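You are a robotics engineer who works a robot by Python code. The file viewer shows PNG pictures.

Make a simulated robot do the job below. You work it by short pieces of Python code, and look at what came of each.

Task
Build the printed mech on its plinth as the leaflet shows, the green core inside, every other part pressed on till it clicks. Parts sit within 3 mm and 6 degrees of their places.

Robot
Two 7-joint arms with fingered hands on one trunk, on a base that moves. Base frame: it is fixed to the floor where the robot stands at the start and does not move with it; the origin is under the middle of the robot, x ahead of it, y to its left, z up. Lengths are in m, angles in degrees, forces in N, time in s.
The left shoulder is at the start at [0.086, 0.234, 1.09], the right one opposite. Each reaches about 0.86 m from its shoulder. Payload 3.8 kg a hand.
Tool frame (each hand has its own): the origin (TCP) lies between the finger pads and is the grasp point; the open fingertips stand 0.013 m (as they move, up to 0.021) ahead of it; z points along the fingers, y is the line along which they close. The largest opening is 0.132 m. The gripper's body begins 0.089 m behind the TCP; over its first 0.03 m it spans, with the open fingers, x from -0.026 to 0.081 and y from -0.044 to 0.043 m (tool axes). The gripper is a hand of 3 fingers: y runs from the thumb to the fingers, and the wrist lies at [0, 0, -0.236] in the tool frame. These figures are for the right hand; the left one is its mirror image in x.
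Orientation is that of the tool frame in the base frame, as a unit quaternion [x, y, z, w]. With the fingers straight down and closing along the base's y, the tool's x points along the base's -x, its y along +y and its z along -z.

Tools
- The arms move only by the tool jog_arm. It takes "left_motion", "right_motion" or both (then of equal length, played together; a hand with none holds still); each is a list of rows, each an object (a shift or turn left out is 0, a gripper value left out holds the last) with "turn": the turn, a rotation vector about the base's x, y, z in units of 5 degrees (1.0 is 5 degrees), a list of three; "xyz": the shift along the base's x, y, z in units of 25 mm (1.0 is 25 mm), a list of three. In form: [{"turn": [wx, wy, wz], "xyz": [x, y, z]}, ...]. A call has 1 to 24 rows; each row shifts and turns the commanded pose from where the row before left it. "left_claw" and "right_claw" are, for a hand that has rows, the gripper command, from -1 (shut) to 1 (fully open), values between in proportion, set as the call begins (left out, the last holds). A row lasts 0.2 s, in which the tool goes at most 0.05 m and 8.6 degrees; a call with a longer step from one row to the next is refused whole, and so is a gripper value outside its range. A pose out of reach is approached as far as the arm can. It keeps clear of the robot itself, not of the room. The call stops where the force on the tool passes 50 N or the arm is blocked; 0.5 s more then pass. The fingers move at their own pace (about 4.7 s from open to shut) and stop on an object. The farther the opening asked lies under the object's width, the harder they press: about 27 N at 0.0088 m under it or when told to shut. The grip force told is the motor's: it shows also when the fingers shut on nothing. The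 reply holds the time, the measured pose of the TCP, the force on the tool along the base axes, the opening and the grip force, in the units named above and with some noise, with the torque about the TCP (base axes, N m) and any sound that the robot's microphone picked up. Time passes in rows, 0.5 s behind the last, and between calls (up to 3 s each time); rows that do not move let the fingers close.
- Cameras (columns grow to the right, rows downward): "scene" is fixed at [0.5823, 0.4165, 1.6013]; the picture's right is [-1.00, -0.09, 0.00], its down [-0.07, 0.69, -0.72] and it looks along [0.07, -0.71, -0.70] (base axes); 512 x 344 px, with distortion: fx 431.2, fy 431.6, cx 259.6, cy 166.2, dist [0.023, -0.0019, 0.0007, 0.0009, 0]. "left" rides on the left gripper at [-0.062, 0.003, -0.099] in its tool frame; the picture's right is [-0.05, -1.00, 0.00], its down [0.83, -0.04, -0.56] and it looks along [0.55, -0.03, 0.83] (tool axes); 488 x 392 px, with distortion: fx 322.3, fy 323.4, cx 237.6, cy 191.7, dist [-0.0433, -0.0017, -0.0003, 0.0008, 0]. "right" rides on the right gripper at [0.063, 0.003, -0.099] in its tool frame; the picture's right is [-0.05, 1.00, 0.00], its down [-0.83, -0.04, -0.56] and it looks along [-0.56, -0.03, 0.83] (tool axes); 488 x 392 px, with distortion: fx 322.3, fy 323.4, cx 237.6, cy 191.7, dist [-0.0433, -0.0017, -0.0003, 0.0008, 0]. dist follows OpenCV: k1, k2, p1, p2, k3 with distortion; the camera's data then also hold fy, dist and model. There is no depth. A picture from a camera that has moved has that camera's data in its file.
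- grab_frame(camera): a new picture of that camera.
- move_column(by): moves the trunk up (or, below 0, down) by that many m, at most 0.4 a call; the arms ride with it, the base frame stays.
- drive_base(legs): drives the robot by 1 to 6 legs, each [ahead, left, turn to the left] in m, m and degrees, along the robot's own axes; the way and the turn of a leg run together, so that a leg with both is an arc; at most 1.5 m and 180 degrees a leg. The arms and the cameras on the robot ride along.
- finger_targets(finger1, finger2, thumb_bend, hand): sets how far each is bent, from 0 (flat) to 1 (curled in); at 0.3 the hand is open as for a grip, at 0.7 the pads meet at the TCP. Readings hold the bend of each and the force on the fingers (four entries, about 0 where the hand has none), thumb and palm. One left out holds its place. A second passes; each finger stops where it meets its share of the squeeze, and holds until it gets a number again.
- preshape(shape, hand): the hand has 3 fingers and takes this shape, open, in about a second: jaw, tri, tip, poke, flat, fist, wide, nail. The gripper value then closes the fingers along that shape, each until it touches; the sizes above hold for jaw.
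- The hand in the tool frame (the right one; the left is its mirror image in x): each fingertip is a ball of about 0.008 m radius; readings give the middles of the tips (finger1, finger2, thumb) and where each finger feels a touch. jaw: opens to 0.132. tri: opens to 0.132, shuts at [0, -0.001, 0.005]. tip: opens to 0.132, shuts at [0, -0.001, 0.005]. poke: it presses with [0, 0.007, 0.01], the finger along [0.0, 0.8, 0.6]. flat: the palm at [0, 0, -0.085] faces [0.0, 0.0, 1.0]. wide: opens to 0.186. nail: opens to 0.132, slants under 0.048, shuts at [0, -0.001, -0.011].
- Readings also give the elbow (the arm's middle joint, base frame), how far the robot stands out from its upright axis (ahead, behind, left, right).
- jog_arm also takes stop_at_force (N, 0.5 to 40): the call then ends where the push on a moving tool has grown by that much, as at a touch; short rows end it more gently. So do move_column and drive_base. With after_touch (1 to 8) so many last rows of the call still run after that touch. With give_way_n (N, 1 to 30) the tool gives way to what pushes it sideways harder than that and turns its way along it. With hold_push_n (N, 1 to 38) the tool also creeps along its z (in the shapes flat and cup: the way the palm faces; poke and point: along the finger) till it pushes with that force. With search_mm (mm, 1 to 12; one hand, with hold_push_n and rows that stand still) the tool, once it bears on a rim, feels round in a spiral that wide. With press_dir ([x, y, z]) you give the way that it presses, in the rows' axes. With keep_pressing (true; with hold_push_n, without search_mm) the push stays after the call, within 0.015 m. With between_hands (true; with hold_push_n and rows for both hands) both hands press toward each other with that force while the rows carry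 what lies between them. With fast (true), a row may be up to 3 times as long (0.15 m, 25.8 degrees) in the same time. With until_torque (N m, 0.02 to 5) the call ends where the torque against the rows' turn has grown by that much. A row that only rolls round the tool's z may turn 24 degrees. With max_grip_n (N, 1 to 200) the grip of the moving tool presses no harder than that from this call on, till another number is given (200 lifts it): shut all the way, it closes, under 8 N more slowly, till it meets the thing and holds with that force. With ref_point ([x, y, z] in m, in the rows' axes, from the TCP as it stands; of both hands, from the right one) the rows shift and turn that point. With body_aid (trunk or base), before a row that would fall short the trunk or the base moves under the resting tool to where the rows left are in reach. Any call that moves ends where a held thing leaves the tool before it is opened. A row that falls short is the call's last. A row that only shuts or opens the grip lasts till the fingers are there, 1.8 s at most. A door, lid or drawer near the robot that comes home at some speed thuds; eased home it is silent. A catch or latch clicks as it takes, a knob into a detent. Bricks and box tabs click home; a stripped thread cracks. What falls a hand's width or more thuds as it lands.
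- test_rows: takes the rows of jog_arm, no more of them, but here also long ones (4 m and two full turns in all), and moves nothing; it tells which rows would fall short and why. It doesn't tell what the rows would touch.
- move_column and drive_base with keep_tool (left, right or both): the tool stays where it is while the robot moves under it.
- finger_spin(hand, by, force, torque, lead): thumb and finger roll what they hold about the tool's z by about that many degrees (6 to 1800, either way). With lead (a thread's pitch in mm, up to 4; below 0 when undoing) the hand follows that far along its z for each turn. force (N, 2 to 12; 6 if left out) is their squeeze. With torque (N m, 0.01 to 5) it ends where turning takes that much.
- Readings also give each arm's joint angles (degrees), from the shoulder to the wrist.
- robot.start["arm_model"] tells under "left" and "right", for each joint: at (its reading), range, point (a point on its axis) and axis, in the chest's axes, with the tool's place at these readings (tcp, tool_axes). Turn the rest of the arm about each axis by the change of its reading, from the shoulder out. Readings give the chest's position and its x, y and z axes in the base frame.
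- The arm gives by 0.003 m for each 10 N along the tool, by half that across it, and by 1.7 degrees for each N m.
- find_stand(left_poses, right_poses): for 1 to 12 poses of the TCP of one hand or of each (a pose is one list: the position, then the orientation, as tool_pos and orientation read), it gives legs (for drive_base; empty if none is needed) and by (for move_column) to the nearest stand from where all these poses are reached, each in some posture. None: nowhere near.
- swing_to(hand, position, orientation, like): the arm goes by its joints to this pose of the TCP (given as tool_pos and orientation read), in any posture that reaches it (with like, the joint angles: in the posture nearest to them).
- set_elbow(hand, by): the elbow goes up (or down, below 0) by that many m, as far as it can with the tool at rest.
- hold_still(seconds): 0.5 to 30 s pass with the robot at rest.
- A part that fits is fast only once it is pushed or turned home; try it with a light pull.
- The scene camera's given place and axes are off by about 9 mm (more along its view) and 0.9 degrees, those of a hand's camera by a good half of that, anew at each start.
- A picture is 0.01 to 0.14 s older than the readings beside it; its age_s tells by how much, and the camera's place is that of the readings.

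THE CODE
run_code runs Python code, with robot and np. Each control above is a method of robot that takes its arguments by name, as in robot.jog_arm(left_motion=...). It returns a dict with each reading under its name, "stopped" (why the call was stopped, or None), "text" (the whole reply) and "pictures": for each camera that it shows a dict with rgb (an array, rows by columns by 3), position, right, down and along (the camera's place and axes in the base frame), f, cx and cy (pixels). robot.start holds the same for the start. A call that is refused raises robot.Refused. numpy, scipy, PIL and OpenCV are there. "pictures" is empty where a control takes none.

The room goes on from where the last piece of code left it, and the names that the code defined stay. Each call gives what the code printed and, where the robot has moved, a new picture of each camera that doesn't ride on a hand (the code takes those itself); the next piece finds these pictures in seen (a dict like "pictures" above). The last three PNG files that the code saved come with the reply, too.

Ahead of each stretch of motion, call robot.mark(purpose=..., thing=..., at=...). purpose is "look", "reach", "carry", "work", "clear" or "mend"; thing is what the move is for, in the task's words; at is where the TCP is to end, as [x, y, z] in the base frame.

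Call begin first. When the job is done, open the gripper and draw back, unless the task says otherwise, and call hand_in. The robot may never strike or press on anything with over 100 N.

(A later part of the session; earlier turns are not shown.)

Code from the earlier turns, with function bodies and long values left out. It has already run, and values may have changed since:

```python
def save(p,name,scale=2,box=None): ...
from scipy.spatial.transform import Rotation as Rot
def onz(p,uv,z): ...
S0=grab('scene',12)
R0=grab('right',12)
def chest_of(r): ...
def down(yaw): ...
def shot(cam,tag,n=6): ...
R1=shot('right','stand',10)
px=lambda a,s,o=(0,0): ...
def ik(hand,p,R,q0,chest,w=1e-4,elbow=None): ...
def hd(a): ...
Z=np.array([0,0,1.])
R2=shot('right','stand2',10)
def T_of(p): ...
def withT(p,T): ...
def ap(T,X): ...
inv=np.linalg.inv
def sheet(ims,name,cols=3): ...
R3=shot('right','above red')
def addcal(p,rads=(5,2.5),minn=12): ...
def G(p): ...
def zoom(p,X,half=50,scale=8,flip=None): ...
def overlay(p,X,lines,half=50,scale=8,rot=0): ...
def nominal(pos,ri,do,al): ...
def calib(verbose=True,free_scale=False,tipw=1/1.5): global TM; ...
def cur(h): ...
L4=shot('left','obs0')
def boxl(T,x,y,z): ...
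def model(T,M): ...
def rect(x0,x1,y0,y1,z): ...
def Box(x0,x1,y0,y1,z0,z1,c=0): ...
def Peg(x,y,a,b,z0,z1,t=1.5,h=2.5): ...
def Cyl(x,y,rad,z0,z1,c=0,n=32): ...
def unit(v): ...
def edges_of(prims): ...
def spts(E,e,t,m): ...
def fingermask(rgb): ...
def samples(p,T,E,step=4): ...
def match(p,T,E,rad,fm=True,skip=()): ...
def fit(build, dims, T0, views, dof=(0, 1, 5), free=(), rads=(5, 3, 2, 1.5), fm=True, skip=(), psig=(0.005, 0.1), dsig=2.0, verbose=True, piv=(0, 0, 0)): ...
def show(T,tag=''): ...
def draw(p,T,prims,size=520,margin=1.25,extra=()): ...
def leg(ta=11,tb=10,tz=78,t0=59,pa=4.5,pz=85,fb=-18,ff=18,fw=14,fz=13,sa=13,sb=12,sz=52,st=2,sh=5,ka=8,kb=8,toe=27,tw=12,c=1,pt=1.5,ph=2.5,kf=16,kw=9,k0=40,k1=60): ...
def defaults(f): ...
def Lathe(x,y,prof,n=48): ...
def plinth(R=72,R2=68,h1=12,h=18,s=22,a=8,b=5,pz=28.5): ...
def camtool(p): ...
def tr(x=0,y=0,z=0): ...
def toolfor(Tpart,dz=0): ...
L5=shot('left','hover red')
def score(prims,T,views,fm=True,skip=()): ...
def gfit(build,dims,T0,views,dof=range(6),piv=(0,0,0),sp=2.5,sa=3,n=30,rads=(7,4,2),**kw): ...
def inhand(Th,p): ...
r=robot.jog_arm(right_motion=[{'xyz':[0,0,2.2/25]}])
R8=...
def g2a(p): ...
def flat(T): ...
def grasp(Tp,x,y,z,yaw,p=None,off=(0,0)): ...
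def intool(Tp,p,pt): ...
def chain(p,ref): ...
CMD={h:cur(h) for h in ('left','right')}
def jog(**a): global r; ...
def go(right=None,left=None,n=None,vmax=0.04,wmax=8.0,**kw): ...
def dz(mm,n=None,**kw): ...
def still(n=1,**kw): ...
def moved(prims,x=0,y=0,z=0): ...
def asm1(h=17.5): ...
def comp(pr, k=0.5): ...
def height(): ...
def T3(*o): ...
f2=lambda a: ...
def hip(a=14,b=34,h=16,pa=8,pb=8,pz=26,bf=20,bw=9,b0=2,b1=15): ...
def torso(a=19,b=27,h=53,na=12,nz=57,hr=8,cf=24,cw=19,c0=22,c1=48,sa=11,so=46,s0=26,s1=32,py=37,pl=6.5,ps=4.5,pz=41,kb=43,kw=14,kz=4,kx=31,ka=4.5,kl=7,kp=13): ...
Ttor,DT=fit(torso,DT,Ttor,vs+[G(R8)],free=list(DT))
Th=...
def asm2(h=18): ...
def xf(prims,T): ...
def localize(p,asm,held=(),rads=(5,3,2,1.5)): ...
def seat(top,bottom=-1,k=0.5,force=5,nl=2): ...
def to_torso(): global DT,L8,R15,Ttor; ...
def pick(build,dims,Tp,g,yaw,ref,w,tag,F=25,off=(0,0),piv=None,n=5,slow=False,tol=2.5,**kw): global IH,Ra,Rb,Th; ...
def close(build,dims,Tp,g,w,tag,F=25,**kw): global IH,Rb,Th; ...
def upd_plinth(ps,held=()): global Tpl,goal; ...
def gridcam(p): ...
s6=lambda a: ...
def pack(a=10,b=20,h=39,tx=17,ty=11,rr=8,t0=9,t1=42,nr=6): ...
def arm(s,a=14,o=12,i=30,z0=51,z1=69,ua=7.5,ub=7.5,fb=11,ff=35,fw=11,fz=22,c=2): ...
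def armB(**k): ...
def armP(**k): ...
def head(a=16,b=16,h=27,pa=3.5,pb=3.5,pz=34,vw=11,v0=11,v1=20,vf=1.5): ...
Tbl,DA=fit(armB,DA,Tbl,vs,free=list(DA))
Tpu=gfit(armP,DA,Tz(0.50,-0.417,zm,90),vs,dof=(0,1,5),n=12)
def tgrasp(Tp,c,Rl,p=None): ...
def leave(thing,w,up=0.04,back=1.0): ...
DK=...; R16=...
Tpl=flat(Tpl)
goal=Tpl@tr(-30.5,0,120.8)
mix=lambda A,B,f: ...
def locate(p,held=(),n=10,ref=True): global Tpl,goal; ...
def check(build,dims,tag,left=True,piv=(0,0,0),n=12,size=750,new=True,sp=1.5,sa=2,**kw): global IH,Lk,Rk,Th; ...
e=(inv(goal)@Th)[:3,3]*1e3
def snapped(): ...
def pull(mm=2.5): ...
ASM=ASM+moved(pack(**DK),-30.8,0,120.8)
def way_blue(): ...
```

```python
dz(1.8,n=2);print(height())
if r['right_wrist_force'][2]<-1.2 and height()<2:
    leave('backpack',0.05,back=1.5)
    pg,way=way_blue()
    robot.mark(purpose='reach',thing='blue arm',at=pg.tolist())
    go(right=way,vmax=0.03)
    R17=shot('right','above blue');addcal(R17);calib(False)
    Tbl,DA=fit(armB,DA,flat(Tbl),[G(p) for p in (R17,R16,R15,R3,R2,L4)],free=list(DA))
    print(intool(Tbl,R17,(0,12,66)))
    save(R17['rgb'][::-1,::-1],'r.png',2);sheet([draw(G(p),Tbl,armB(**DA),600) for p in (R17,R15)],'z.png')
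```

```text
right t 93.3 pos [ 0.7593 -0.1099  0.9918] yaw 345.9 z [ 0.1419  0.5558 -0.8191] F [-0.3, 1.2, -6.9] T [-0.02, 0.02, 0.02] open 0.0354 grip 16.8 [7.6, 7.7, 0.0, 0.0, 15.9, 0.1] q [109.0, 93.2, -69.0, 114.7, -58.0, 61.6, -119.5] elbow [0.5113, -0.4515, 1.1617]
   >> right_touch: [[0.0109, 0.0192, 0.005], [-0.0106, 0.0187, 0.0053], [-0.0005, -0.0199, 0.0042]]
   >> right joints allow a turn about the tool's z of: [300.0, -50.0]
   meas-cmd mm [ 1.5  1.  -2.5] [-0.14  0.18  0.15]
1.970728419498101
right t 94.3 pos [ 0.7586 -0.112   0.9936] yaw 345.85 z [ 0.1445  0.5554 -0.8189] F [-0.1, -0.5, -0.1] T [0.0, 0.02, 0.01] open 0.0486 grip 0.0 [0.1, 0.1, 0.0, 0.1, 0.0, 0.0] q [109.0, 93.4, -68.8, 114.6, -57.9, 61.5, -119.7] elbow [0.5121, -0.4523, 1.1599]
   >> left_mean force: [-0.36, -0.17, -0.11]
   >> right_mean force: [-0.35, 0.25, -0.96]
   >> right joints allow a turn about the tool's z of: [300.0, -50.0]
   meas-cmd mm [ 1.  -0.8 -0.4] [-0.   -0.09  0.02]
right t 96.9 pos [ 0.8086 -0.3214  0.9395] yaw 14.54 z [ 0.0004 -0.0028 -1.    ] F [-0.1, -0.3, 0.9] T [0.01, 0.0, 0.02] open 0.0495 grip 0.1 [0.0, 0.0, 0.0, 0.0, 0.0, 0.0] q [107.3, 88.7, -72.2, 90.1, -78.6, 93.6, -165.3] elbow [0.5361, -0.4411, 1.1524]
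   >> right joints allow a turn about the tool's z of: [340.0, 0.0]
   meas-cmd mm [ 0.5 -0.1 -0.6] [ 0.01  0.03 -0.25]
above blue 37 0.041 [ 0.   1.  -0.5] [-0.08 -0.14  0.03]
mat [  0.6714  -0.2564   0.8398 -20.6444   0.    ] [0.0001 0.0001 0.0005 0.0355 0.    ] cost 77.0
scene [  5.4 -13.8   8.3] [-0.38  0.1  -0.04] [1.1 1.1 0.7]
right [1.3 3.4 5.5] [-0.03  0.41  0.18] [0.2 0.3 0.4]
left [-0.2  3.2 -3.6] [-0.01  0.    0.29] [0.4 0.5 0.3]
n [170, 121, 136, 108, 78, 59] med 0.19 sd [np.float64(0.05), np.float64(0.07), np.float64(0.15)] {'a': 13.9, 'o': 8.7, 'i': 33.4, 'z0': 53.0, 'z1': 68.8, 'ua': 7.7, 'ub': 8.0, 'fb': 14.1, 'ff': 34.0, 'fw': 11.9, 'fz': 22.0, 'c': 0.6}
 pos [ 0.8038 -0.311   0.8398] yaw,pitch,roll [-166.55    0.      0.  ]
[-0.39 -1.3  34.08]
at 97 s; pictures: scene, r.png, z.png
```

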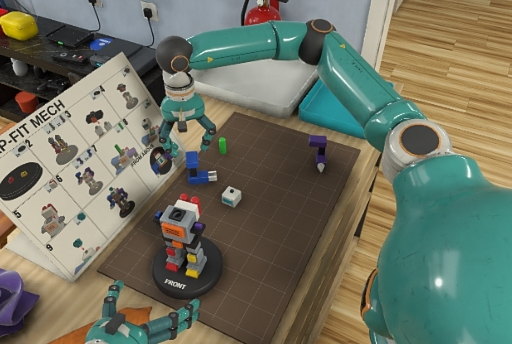

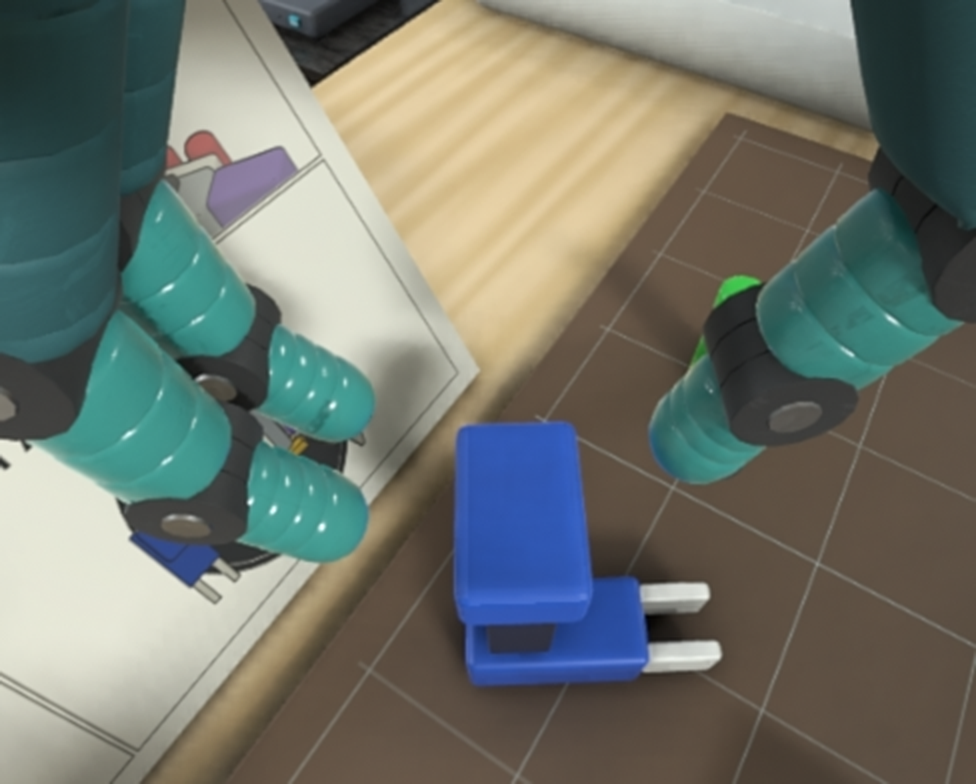

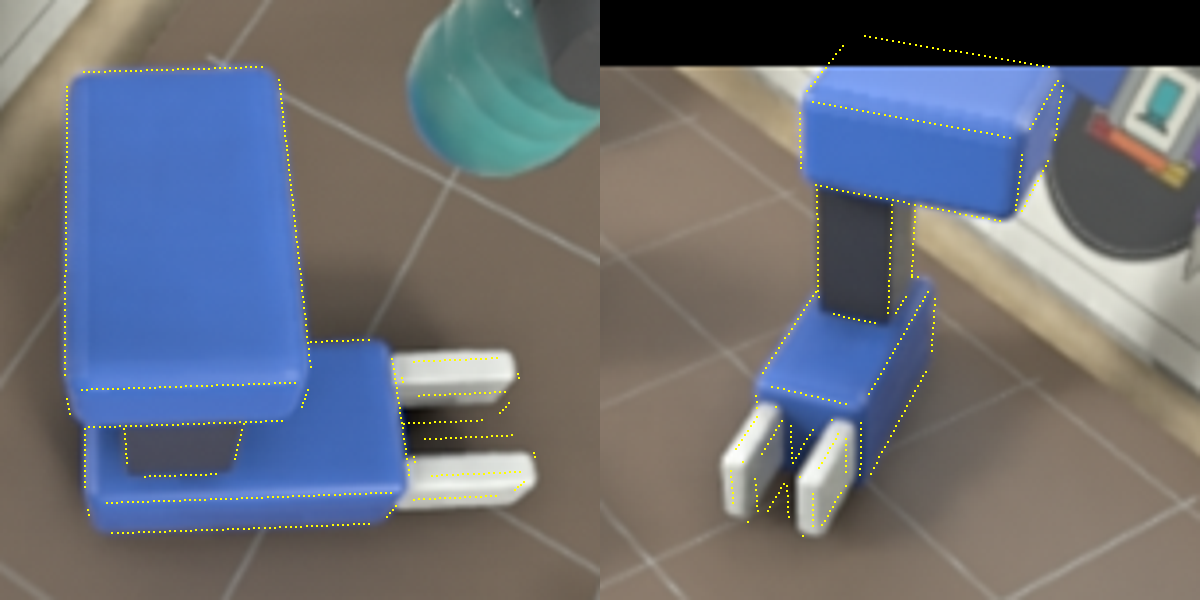

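```python
def armB(**k): return arm(1,**k)+[Box(34,54.5,6,11,5,19,1),Box(34,54.5,-11,-6,5,19,1)]
DA['c']=1.3
Tbl,DA=fit(armB,DA,flat(Tbl),[G(p) for p in (R17,R16,R15,R3,R2,L4)],free=[k for k in DA if k!='c'])
if pick(armB,DA,Tbl,(0,11.5,65.5),180,R17,0.018,'blue',F=24,tol=3.2):
    goal=Tpl@tr(0,-61,95.3)
    p0,Rc=CMD['right'];pe,Re=toolfor(goal@tr(0,-5),17)
    robot.mark(purpose='carry',thing='blue arm',at=toolfor(goal)[0].tolist())
    way=[(p0+0.05*Z,Rc),(p0+[0,0.04,0.105],mix(Rc,Re,0.5)),toolfor(goal@tr(-90,-16),18),toolfor(goal@tr(-10,-14),18),(pe,Re)]
    if go(right=way,test=True,vmax=0.032):
        go(right=way,vmax=0.032)
        check(armB,DA,'blue beside',piv=(0,12,55),n=20)
        sheet([zoom(G(Lk),ap(Th,[0,0.015,0.05]),40,14)[0].rotate(180)],'o.png')
```

```text
n [203, 115, 154, 112, 78, 60] med 0.21 sd [np.float64(0.04), np.float64(0.07), np.float64(0.13)] {'a': 14.0, 'o': 8.9, 'i': 33.7, 'z0': 52.7, 'z1': 69.0, 'ua': 7.7, 'ub': 8.0, 'fb': 14.1, 'ff': 33.9, 'fw': 11.9, 'fz': 22.0}
 pos [ 0.8037 -0.311   0.8398] yaw,pitch,roll [-166.48    0.      0.  ]
right t 98.4 pos [ 0.808  -0.3197  0.9061] yaw 13.4 z [-0.0025 -0.0031 -1.    ] F [-0.4, -0.4, -0.4] T [0.0, -0.03, -0.02] open 0.0495 grip 0.2 [0.1, 0.0, 0.0, 0.0, 0.0, 0.0] q [106.0, 88.8, -76.2, 91.8, -79.1, 88.1, -163.6] elbow [0.5361, -0.4409, 1.1469]
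   >> right joints allow a turn about the tool's z of: [330.0, -10.0]
   meas-cmd mm [1.6 2.4 0.1] [-0.17 -0.09  0.1 ]
at blue 30 0.03 [-0.8 -0.7  0.3] [ 0.05  0.02 -0.04]
mat [  0.6714  -0.2563   0.8398 -20.6263   0.    ] [0.0001 0.0001 0.0005 0.0341 0.    ] cost 79.2
scene [  5.5 -13.8   8.3] [-0.38  0.09 -0.05] [1.1 1.1 0.7]
right [1.2 3.5 5.5] [-0.03  0.41  0.17] [0.2 0.3 0.4]
left [-0.3  3.2 -3.6] [-0.01  0.02  0.28] [0.4 0.5 0.3]
n [245] med 0.22 sd [np.float64(0.04), np.float64(0.04), np.float64(0.1)] {}
 pos [ 0.8038 -0.3109  0.8398] yaw,pitch,roll [-166.4    0.     0. ]
in tool [-1.14 -0.64  0.63]
right t 99.5 pos [ 0.808  -0.3199  0.9058] yaw 13.4 z [-0.0025 -0.0031 -1.    ] F [-0.1, 0.4, -1.0] T [-0.02, -0.03, 0.01] open 0.0251 grip 23.4 [10.2, 9.9, 0.0, 0.1, 20.2, 0.0] q [106.0, 88.8, -76.2, 91.8, -79.1, 88.1, -163.7] elbow [0.5358, -0.4421, 1.1474]
   >> left_mean force: [0.15, -0.07, 0.19]
   >> right_mean force: [-0.19, 0.0, -0.21]
   >> right_touch: [[0.0101, 0.0131, 0.0054], [-0.0124, 0.0141, 0.0049], [0.0001, -0.014, 0.003]]
   >> right joints allow a turn about the tool's z of: [330.0, -10.0]
   meas-cmd mm [ 1.7  2.2 -0.2] [-0.16 -0.09  0.11]
[[0.0114, 0.0195, 0.0052], [-0.0129, 0.0207, 0.0033], [-0.0001, -0.0198, 0.003]]
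scores [138, 137, 137, 137, 137, 137, 137, 137, 137, 111, 111, 111]
n [227] med 0.2 sd [np.float64(0.06), np.float64(0.11), np.float64(0.19), np.float64(0.11), np.float64(0.13), np.float64(0.13)] {}
 pos [ 0.8044 -0.3118  0.8405] yaw,pitch,roll [-165.61   -1.28    0.78]
moved by grip pos [-0.0004  0.001   0.0008] yaw,pitch,roll [ 0.79 -1.28  0.78]
21 every row is in reach
right fingertips at the last pose, as now bent (base frame): [[0.832, -0.104, 1.012], [0.808, -0.099, 1.013], [0.83, -0.064, 1.013]]
right t 104.1 pos [ 0.8234 -0.083   1.0164] yaw 255.41 z [-0.0013 -0.026  -0.9997] F [0.2, -0.7, 0.3] T [0.01, 0.03, -0.01] open 0.025 grip 21.9 [10.3, 9.5, 0.0, 0.1, 19.9, 0.0] q [127.3, 59.4, -76.8, 83.7, -74.0, 101.0, -19.2] elbow [0.64, -0.3066, 1.1928]
   >> right_touch: [[0.0116, 0.0141, 0.0047], [-0.0121, 0.0134, 0.0047], [0.0003, -0.0142, 0.0029]]
   >> right joints allow a turn about the tool's z of: [200.0, -150.0]
   meas-cmd mm [-1.2  1.3  0.2] [-0.18  0.26 -0.11]
scores [174, 174, 173, 173, 172, 172, 172, 171, 171, 171]
n [341] med 0.3 sd [np.float64(0.05), np.float64(0.07), np.float64(0.21)] {}
 pos [ 0.7685 -0.0701  0.8398] yaw,pitch,roll [73.97  0.    0.  ]
plinth change pos [0.0001 0.0003 0.0001] yaw,pitch,roll [-2.48  0.    0.  ]
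 loc left 560 0 0.37 [ 9.2 -1.7 -1. ] [ 0.   -2.32 -0.27]
scores [129, 129, 105, 93, 93, 89, 88, 86, 74, 73, 72, 72]
n [207] med 0.18 sd [np.float64(0.08), np.float64(0.1), np.float64(0.19), np.float64(0.11), np.float64(0.18), np.float64(0.14)] {}
 pos [ 0.8328 -0.086   0.9513] yaw,pitch,roll [76.43  0.51  0.09]
right only pos [ 0.0025 -0.0052  0.0163] yaw,pitch,roll [2.52 0.51 0.09]
REL GOAL pos [ 0.0027 -0.0052  0.0161] yaw,pitch,roll [2.3  0.24 0.07]
at 104 s; pictures: scene, g.png, z.png, o.png
```

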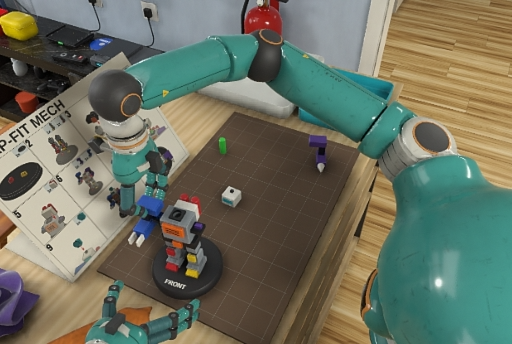

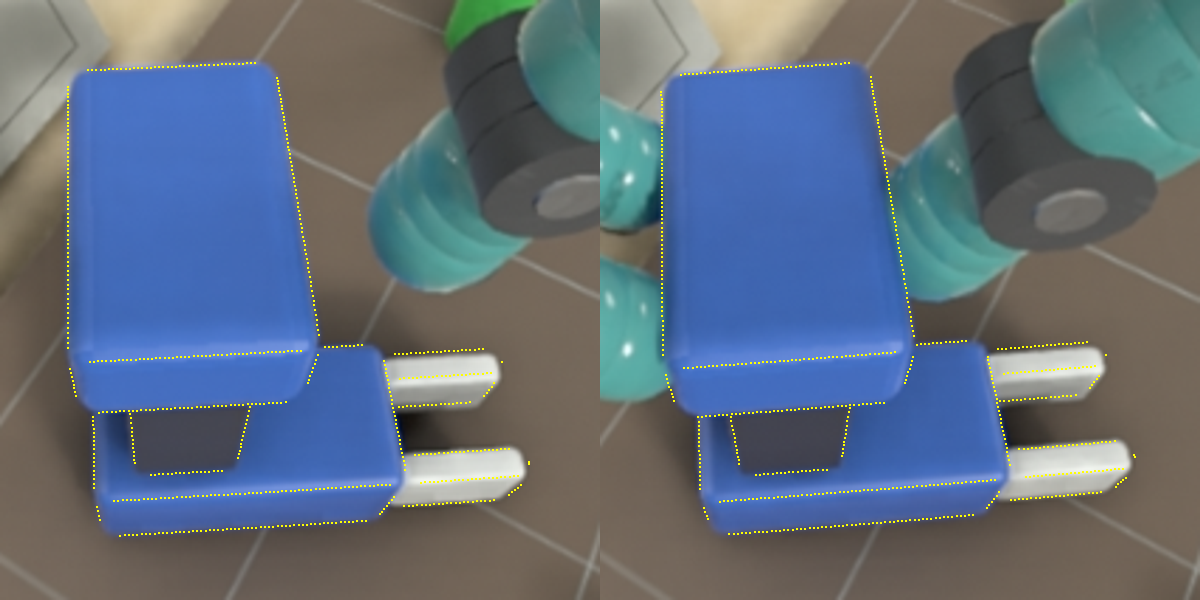

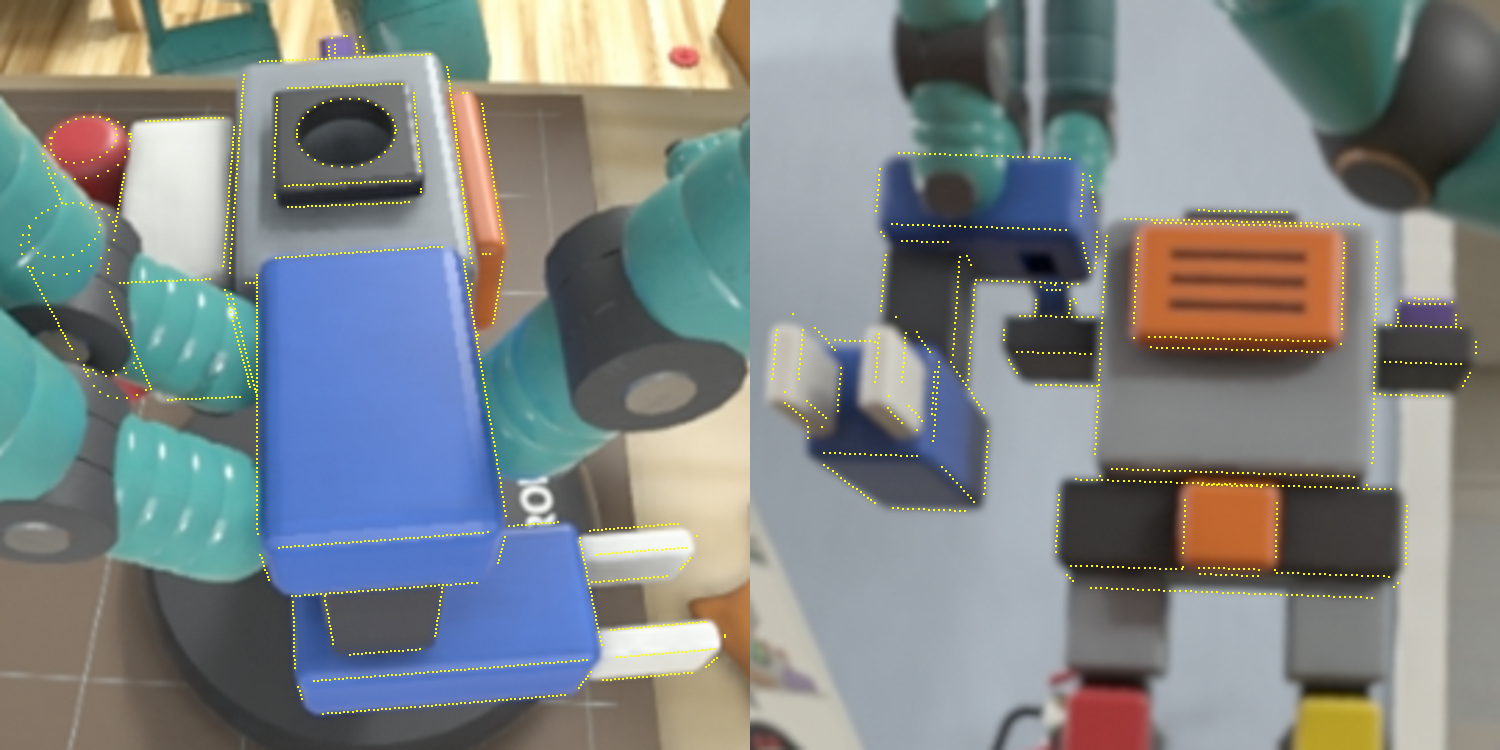

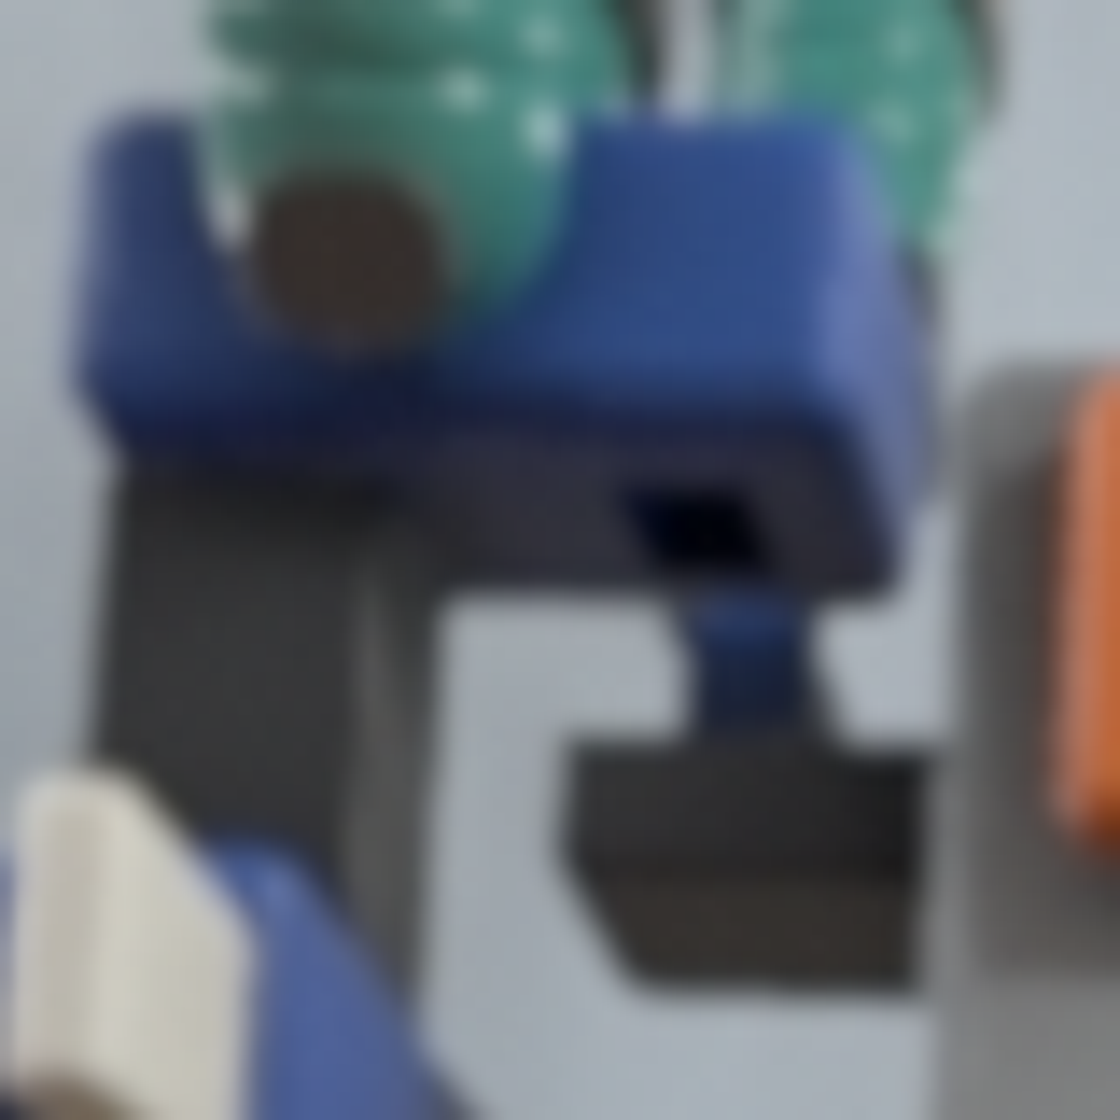

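```python
im,box=zoom(G(Lk),ap(Th,[0,0.015,0.05]),40,14)
q=withT(Lk,inv(Th)@T_of(G(Lk)))
for a in [(695,528),(868,528),(660,596)]:
    print(onz(q,px(1119-np.array(a),14,box[:2]),0.0528)*1e3)
goal=Tpl@tr(0,-61.8,95.4)
go(right=comp(toolfor(goal,11.5),0.5),n=3)
check(armB,DA,'blue over peg',piv=(0,12,55),n=12)
e=(inv(goal)@Th@tr(0,22.7,53))[:3,3]*1e3-[0,22.7,53];print('socket error',e)
if abs(e[:2]).max()<1.5:
    robot.mark(purpose='work',thing='blue arm',at=toolfor(goal)[0].tolist())
    seat(11,k=0.7,nl=1)
    if height()<6 and not snapped(): dz(-max(height(),0)-3.5,stop_at_force=14)
    check(armB,DA,'blue pressed',piv=(0,12,55),n=12)
```

```text
[-2.8057 22.433  52.8   ]
[-1.9623 32.0743 52.8   ]
[-12.5901  19.0912  52.8   ]
right t 105.1 pos [ 0.8193 -0.0834  1.0123] yaw 252.97 z [ 0.0004 -0.0243 -0.9997] F [0.4, 1.1, 0.1] T [0.02, 0.02, -0.01] open 0.025 grip 21.5 [10.4, 9.5, 0.1, 0.1, 19.9, 0.0] q [127.6, 60.2, -78.1, 85.5, -73.3, 99.6, -16.0] elbow [0.6347, -0.3047, 1.1938]
   >> right_touch: [[0.0109, 0.014, 0.0051], [-0.0117, 0.014, 0.0035], [0.0003, -0.0139, 0.0026]]
   >> right joints allow a turn about the tool's z of: [190.0, -150.0]
   meas-cmd mm [ 0.   1.9 -1.3] [-0.26  0.22 -0.3 ]
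scores [169, 169, 168, 167, 167, 167, 167, 96, 91, 79]
n [318] med 0.35 sd [np.float64(0.05), np.float64(0.06), np.float64(0.23)] {}
 pos [ 0.7681 -0.0702  0.8398] yaw,pitch,roll [74.51  0.    0.  ]
plinth change pos [-0.0001  0.0004  0.    ] yaw,pitch,roll [0.65 0.   0.  ]
 loc left 556 0 0.4 [ 4.  -0.5 -0.7] [ 0.   -1.15 -0.02]
scores [136, 126, 104, 104, 102, 72, 71, 58, 55, 52, 48, 34]
n [207] med 0.16 sd [np.float64(0.05), np.float64(0.11), np.float64(0.22), np.float64(0.11), np.float64(0.12), np.float64(0.12)] {}
 pos [ 0.8281 -0.086   0.947 ] yaw,pitch,roll [73.54 -1.08 -0.11]
right only pos [ 0.0007 -0.0003  0.0119] yaw,pitch,roll [-1.02 -1.08 -0.11]
REL GOAL pos [ 0.0006 -0.0003  0.0121] yaw,pitch,roll [-0.98 -1.04 -0.09]
socket error [ 0.0278 -0.245  12.0078]
right t 107.0 pos [ 0.8198 -0.0832  1.0014] yaw 253.9 z [-0.0098 -0.041  -0.9991] F [-1.9, 0.5, 1.7] T [0.04, 0.04, -0.01] open 0.025 grip 21.7 [10.6, 10.2, 0.0, 0.0, 20.5, 0.1] q [126.7, 59.4, -78.6, 85.4, -74.1, 99.4, -16.8] elbow [0.6386, -0.3044, 1.1923]
   >> right_touch: [[0.0107, 0.0143, 0.0051], [-0.012, 0.0138, 0.0045], [-0.0002, -0.0137, 0.0022]]
   >> right joints allow a turn about the tool's z of: [190.0, -150.0]
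   >> heard: snap
   meas-cmd mm [2.3 2.2 3.5] [-0.03  0.29 -0.08]
height 2.5
scores [171, 170, 170, 170, 170, 170, 169, 169, 169, 86]
n [348] med 0.34 sd [np.float64(0.05), np.float64(0.06), np.float64(0.18)] {}
 pos [ 0.7685 -0.0701  0.8398] yaw,pitch,roll [74.07  0.    0.  ]
plinth change pos [ 0.0002 -0.0003 -0.0001] yaw,pitch,roll [-0.5  0.   0. ]
 loc left 538 0 0.41 [ 6.9 -1.1 -1. ] [ 0.01 -1.8  -0.03]
scores [130, 130, 130, 130, 130, 120, 111, 83, 79, 78, 54, 51]
n [214] med 0.19 sd [np.float64(0.07), np.float64(0.1), np.float64(0.19), np.float64(0.11), np.float64(0.16), np.float64(0.15)] {}
 pos [ 0.8274 -0.0859  0.9361] yaw,pitch,roll [74.78  0.83  1.07]
right only pos [0.001  0.0007 0.0011] yaw,pitch,roll [0.72 0.83 1.07]
REL GOAL pos [0.001  0.0007 0.001 ] yaw,pitch,roll [0.63 0.73 1.03]
at 107 s; pictures: scene, z.png
```

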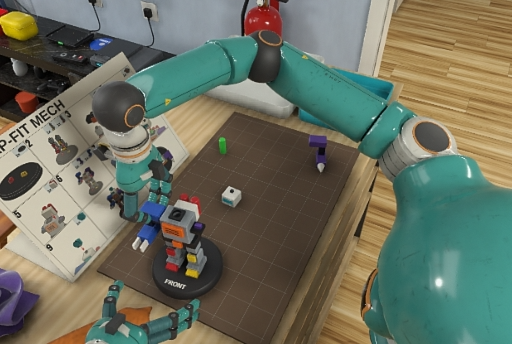

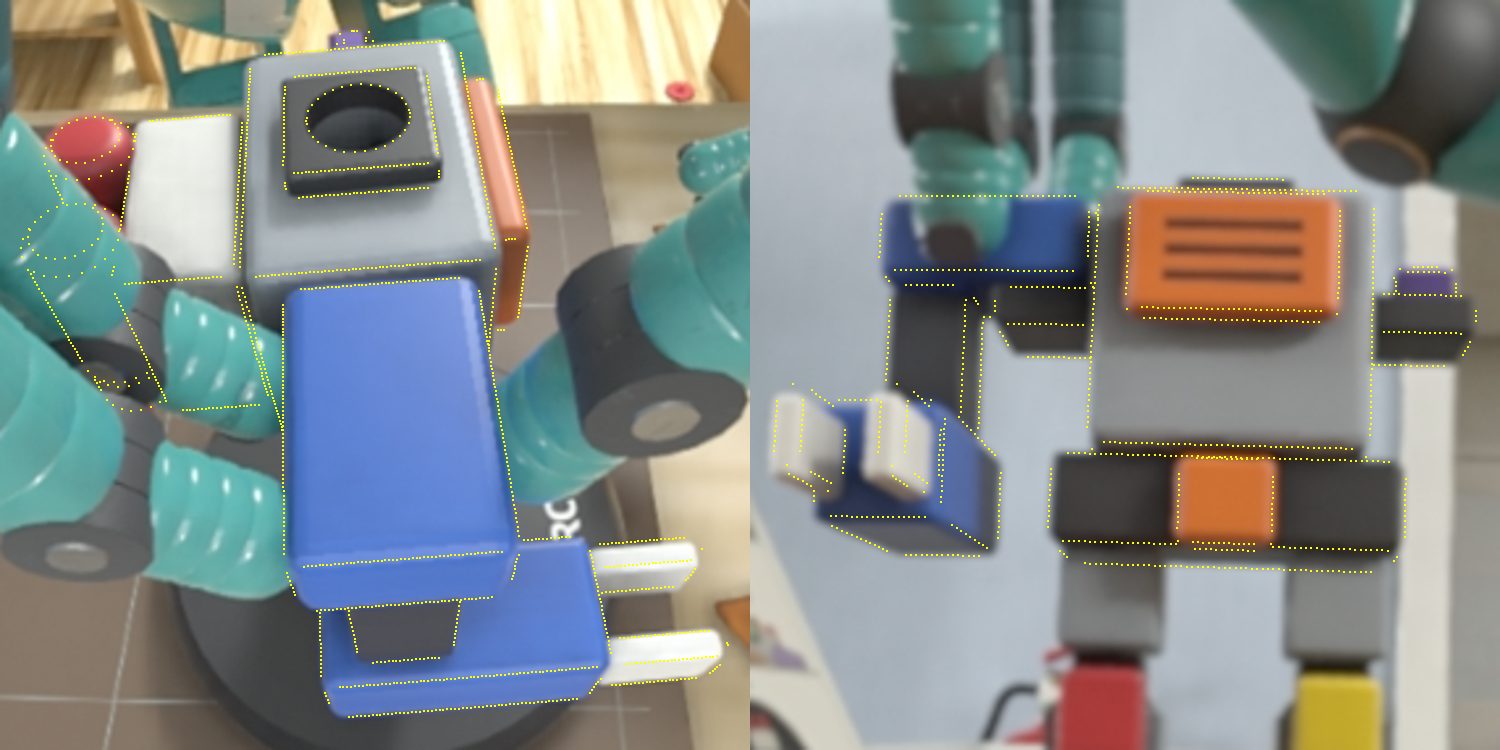

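```python
def pull(N=2.0,mx=8):
    F=r['right_wrist_force'][2];h0=height()
    dz(mx+max(F,0)*0.3,n=8,stop_at_force=float(max(F,0)+N));print('height',round(h0,1),round(height(),1))
    return height()-h0<3
pull(2.0,6)
check(armB,DA,'blue pulled',piv=(0,12,55),n=12)
```

```text
right t 109.1 pos [ 0.8195 -0.0844  1.0006] yaw 253.9 z [-0.0076 -0.0393 -0.9992] F [-0.4, -0.1, -1.2] T [0.02, -0.06, 0.0] open 0.0249 grip 20.9 [10.1, 9.2, 0.0, 0.0, 19.8, 0.0] q [126.7, 59.6, -78.4, 85.8, -74.0, 99.4, -16.5] elbow [0.6375, -0.3045, 1.1906]
   >> right_touch: [[0.0106, 0.0138, 0.0045], [-0.0119, 0.0141, 0.0037], [-0.0001, -0.014, 0.0025]]
   >> right joints allow a turn about the tool's z of: [190.0, -150.0]
   >> stopped in row 8 (right hand): the force on the tool changed by as much as was asked; the commanded pose now lies on the row's line, as far along as the tool got
   meas-cmd mm [ 1.5  0.3 -2.7] [-0.04  0.2  -0.15]
height 1.0 1.3
scores [173, 173, 173, 173, 173, 172, 168, 167, 150, 94]
n [367] med 0.35 sd [np.float64(0.05), np.float64(0.06), np.float64(0.19)] {}
 pos [ 0.7684 -0.07    0.8398] yaw,pitch,roll [73.97  0.    0.  ]
plinth change pos [-0.     -0.0001  0.0002] yaw,pitch,roll [-0.09  0.    0.  ]
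 loc left 543 0 0.38 [ 7.7 -1.4 -0.8] [ 0.01 -2.   -0.1 ]
scores [134, 130, 130, 127, 107, 100, 80, 78, 76, 68, 54, 37]
n [208] med 0.16 sd [np.float64(0.06), np.float64(0.11), np.float64(0.23), np.float64(0.11), np.float64(0.13), np.float64(0.12)] {}
 pos [ 0.8285 -0.085   0.9364] yaw,pitch,roll [74.48 -1.27 -0.01]
right only pos [ 0.0022 -0.0001  0.0012] yaw,pitch,roll [ 0.51 -1.27 -0.01]
REL GOAL pos [ 0.0022 -0.      0.0011] yaw,pitch,roll [ 0.47 -1.26 -0.06]
at 109 s; pictures: scene, z.png
```

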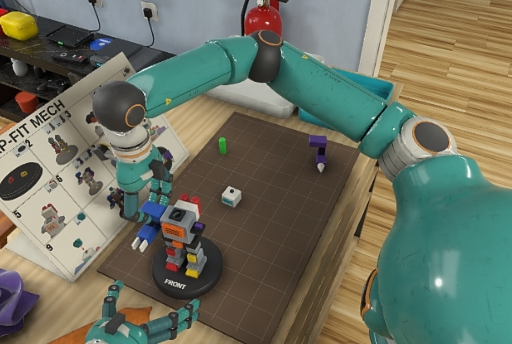

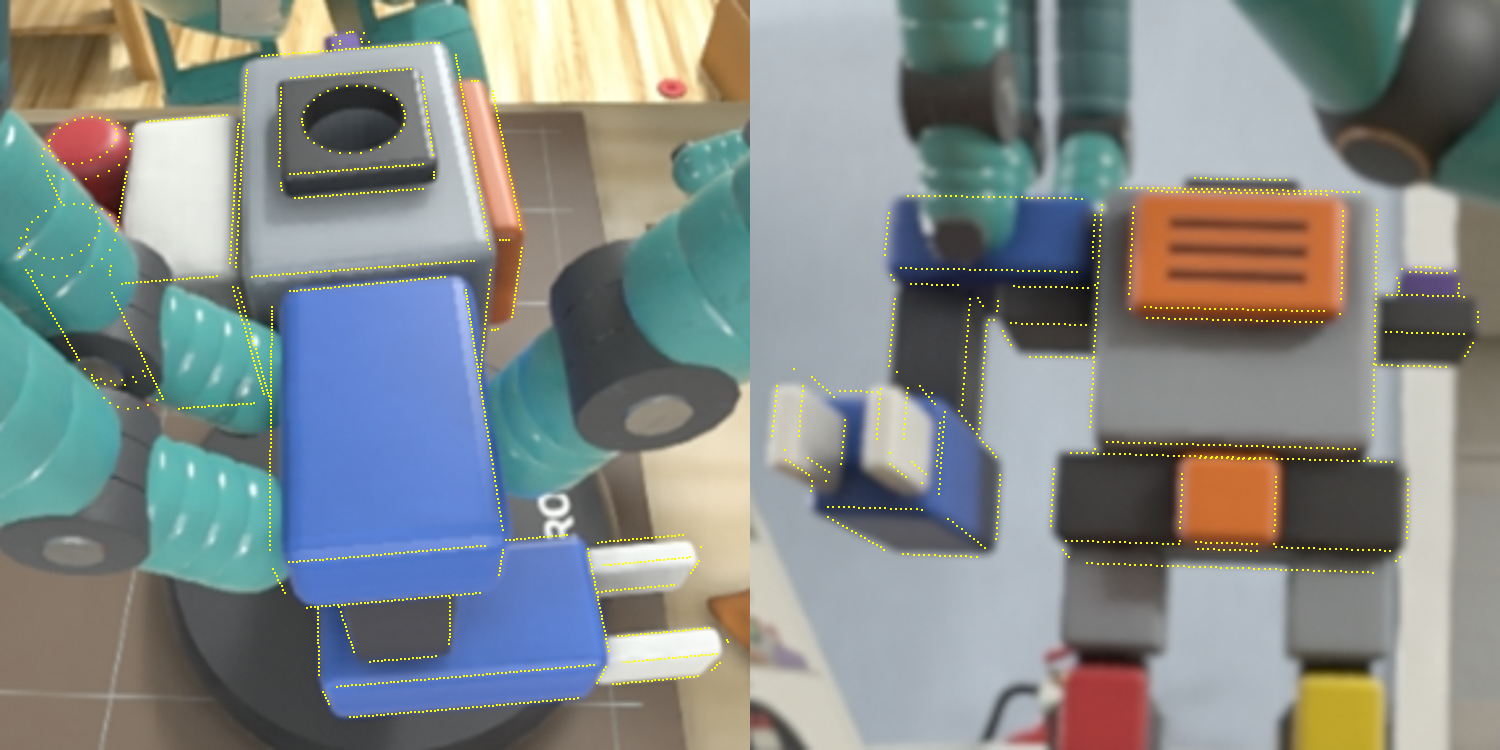

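```python
ASM=ASM+moved(armB(**DA),0,-61.8,95.8)
leave('blue arm',0.046,back=1.5)
p0,Rc=CMD['right'];Tpu,_=fit(armP,DA,flat(Tpu),[G(p) for p in (R1,R3,L4,S0,R0)]);pg,Rg=grasp(Tpu,0,-11.5,65.5,180)
robot.mark(purpose='reach',thing='purple arm',at=pg.tolist())
way=[(p0+0.045*Z,Rc),(p0+[-0.03,-0.05,0.055],Rc),(pg+[0.025,0.03,0.075],Rg),(pg+0.035*Z,Rg)]
if r['right_opening']>0.04 and go(right=way+[(pg,Rg)],test=True):
    go(right=way)
    R18=shot('right','above purple');L10=shot('left','blue done');addcal(R18);calib(False)
    Tpu,_=fit(armP,DA,flat(Tpu),[G(p) for p in (R18,R1)])
    print(intool(Tpu,R18,(0,-11.5,65.5)))
    save(L10['rgb'][::-1,::-1],'l.png',2);sheet([draw(G(p),Tpu,armP(**DA),600) for p in (R18,)],'z.png')
```

```text
right t 110.3 pos [ 0.8187 -0.0831  1.0004] yaw 253.9 z [-0.0079 -0.0413 -0.9991] F [-0.3, -0.3, -0.6] T [-0.03, 0.03, 0.02] open 0.046 grip 0.1 [0.0, 0.0, 0.0, 0.1, 0.0, 0.0] q [126.7, 59.5, -78.5, 85.8, -74.1, 99.4, -16.5] elbow [0.639, -0.3069, 1.1895]
   >> left_mean force: [-0.24, 0.01, 0.02]
   >> right_mean force: [0.33, 0.13, 0.06]
   >> right joints allow a turn about the tool's z of: [190.0, -150.0]
   meas-cmd mm [-1.8  0.7  0.3] [-0.11  0.01  0.03]
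n [104, 89, 60, 66, 92] med 0.27 sd [np.float64(0.11), np.float64(0.09), np.float64(0.25)] {}
 pos [ 0.4973 -0.4171  0.8398] yaw,pitch,roll [90.33  0.    0.  ]
16 right hand would fall short: row 15 (row 15: joint 2 at its end (1 is at the shoulder); short by 0.025 m and 0.0 degrees; another posture of the arm reaches the last pose; with body_aid the robot looks for a place from which the rows are in reach)
right fingertips at the last pose, as now bent (base frame): [[0.522, -0.448, 0.901], [0.498, -0.447, 0.901], [0.509, -0.385, 0.902]]
at 110 s; pictures: scene
```

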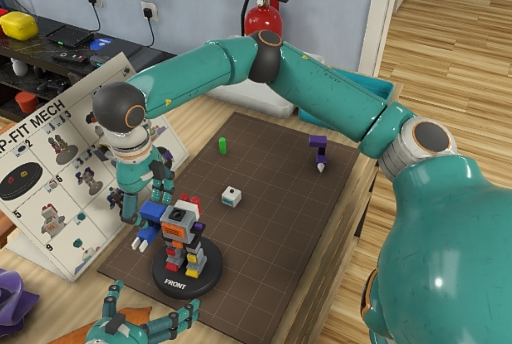

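```python
def way_pur(t):
    Rl=Rot.from_euler('x',t,degrees=True).as_matrix()@down(180)
    pg,Rg=tgrasp(Tpu,(0,-11,61),Rl)
    return Rl,pg,Rg,[(p0+0.045*Z,Rc),(p0+[-0.03,-0.05,0.055],Rc),(pg+[0.04,0.04,0.065],Rg),(pg+0.035*Z,Rg)]
for t in (0,5,10,15):
    Rl,pg,Rg,way=way_pur(t);print(t,Rg[:,2]);go(right=way+[(pg,Rg)],test=True,n=22)
    q=np.array(r['right_joint angles'])
    for w in way+[(pg,Rg)]: q,e,el=ik('right',*w,q,chest_of(r))
    print(q.round(0),e,el)
```

```text
0 [ 0.  0. -1.]
22 right hand would fall short: row 20, 21 (row 20: joint 2 at its end (1 is at the shoulder); short by 0.007 m and 0.0 degrees; another posture of the arm reaches the last pose; with body_aid the robot looks for a place from which the rows are in reach)
right fingertips at the last pose, as now bent (base frame): [[0.521, -0.449, 0.9], [0.497, -0.448, 0.9], [0.509, -0.386, 0.901]]
[109. 146. -90. 135. -75.  82. -76.] 0.011211641951251499 [ 0.2293 -0.4588  1.1806]
5 [-0.0872 -0.0005 -0.9962]
22 every row is in reach
right fingertips at the last pose, as now bent (base frame): [[0.521, -0.449, 0.899], [0.497, -0.448, 0.901], [0.509, -0.386, 0.901]]
[ 127.  145. -100.  134.  -79.   96.  -74.] 1.008902510481062e-06 [ 0.236  -0.4736  1.1286]
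10 [-0.1736 -0.001  -0.9848]
22 every row is in reach
right fingertips at the last pose, as now bent (base frame): [[0.521, -0.448, 0.898], [0.497, -0.447, 0.902], [0.509, -0.385, 0.901]]
[ 125.  141. -100.  131.  -77.   98.  -72.] 9.401292865413019e-07 [ 0.2579 -0.4799  1.1416]
15 [-0.2588 -0.0015 -0.9659]
22 every row is in reach
right fingertips at the last pose, as now bent (base frame): [[0.52, -0.448, 0.897], [0.497, -0.447, 0.903], [0.509, -0.385, 0.901]]
[122. 137. -99. 129. -75. 100. -71.] 8.711367137230983e-07 [ 0.2801 -0.4846  1.1523]
at 110 s; pictures: scene
```

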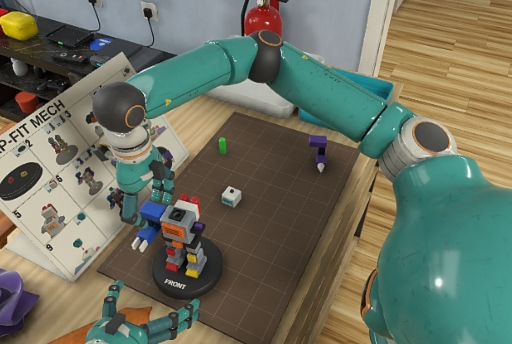

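```python
RP,pg,Rg,way=way_pur(10)
robot.mark(purpose='reach',thing='purple arm',at=pg.tolist())
go(right=way,n=17)
R18=shot('right','above purple');L10=shot('left','blue done');addcal(R18);calib(False)
Tpu,_=fit(armP,DA,flat(Tpu),[G(p) for p in (R18,R1)])
print(intool(Tpu,R18,(0,-11,96)))
save(L10['rgb'][::-1,::-1],'l.png',2);sheet([draw(G(p),Tpu,armP(**DA),600) for p in (R18,)],'z.png')
go(right=tgrasp(Tpu,(0,-11,61),RP,R18),n=5,test=True)
```

```text
right t 114.2 pos [ 0.5116 -0.417   0.9392] yaw 269.89 z [-0.1734  0.0002 -0.9849] F [-0.2, -0.4, 0.0] T [-0.01, 0.01, 0.0] open 0.0465 grip 0.1 [0.0, 0.0, 0.1, 0.1, 0.0, 0.0] q [114.4, 139.9, -86.7, 129.4, -70.1, 97.7, -73.5] elbow [0.2578, -0.4768, 1.1715]
   >> right joints allow a turn about the tool's z of: [250.0, -100.0]
   meas-cmd mm [ 2.5  0.9 -0.8] [ 0.03 -0.01 -0.26]
above purple 24 0.037 [-0.7  0.8  0.5] [-0.16  0.04  0.04]
mat [  0.6715  -0.2564   0.8396 -20.6177   0.    ] [0.0001 0.0001 0.0004 0.0325 0.    ] cost 81.4
scene [  5.6 -13.8   8.4] [-0.38  0.08 -0.05] [1.1 1.1 0.7]
right [1.2 3.4 5.6] [-0.03  0.42  0.17] [0.2 0.3 0.4]
left [-0.3  3.1 -3.5] [-0.01  0.02  0.28] [0.4 0.5 0.3]
n [151, 102] med 0.29 sd [np.float64(0.08), np.float64(0.07), np.float64(0.21)] {}
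 pos [ 0.497  -0.4172  0.8396] yaw,pitch,roll [90.04  0.    0.  ]
[-2.07  1.25  4.57]
5 every row is in reach
right fingertips at the last pose, as now bent (base frame): [[0.521, -0.449, 0.897], [0.497, -0.449, 0.901], [0.51, -0.386, 0.9]]
at 114 s; pictures: scene, l.png, z.png
```

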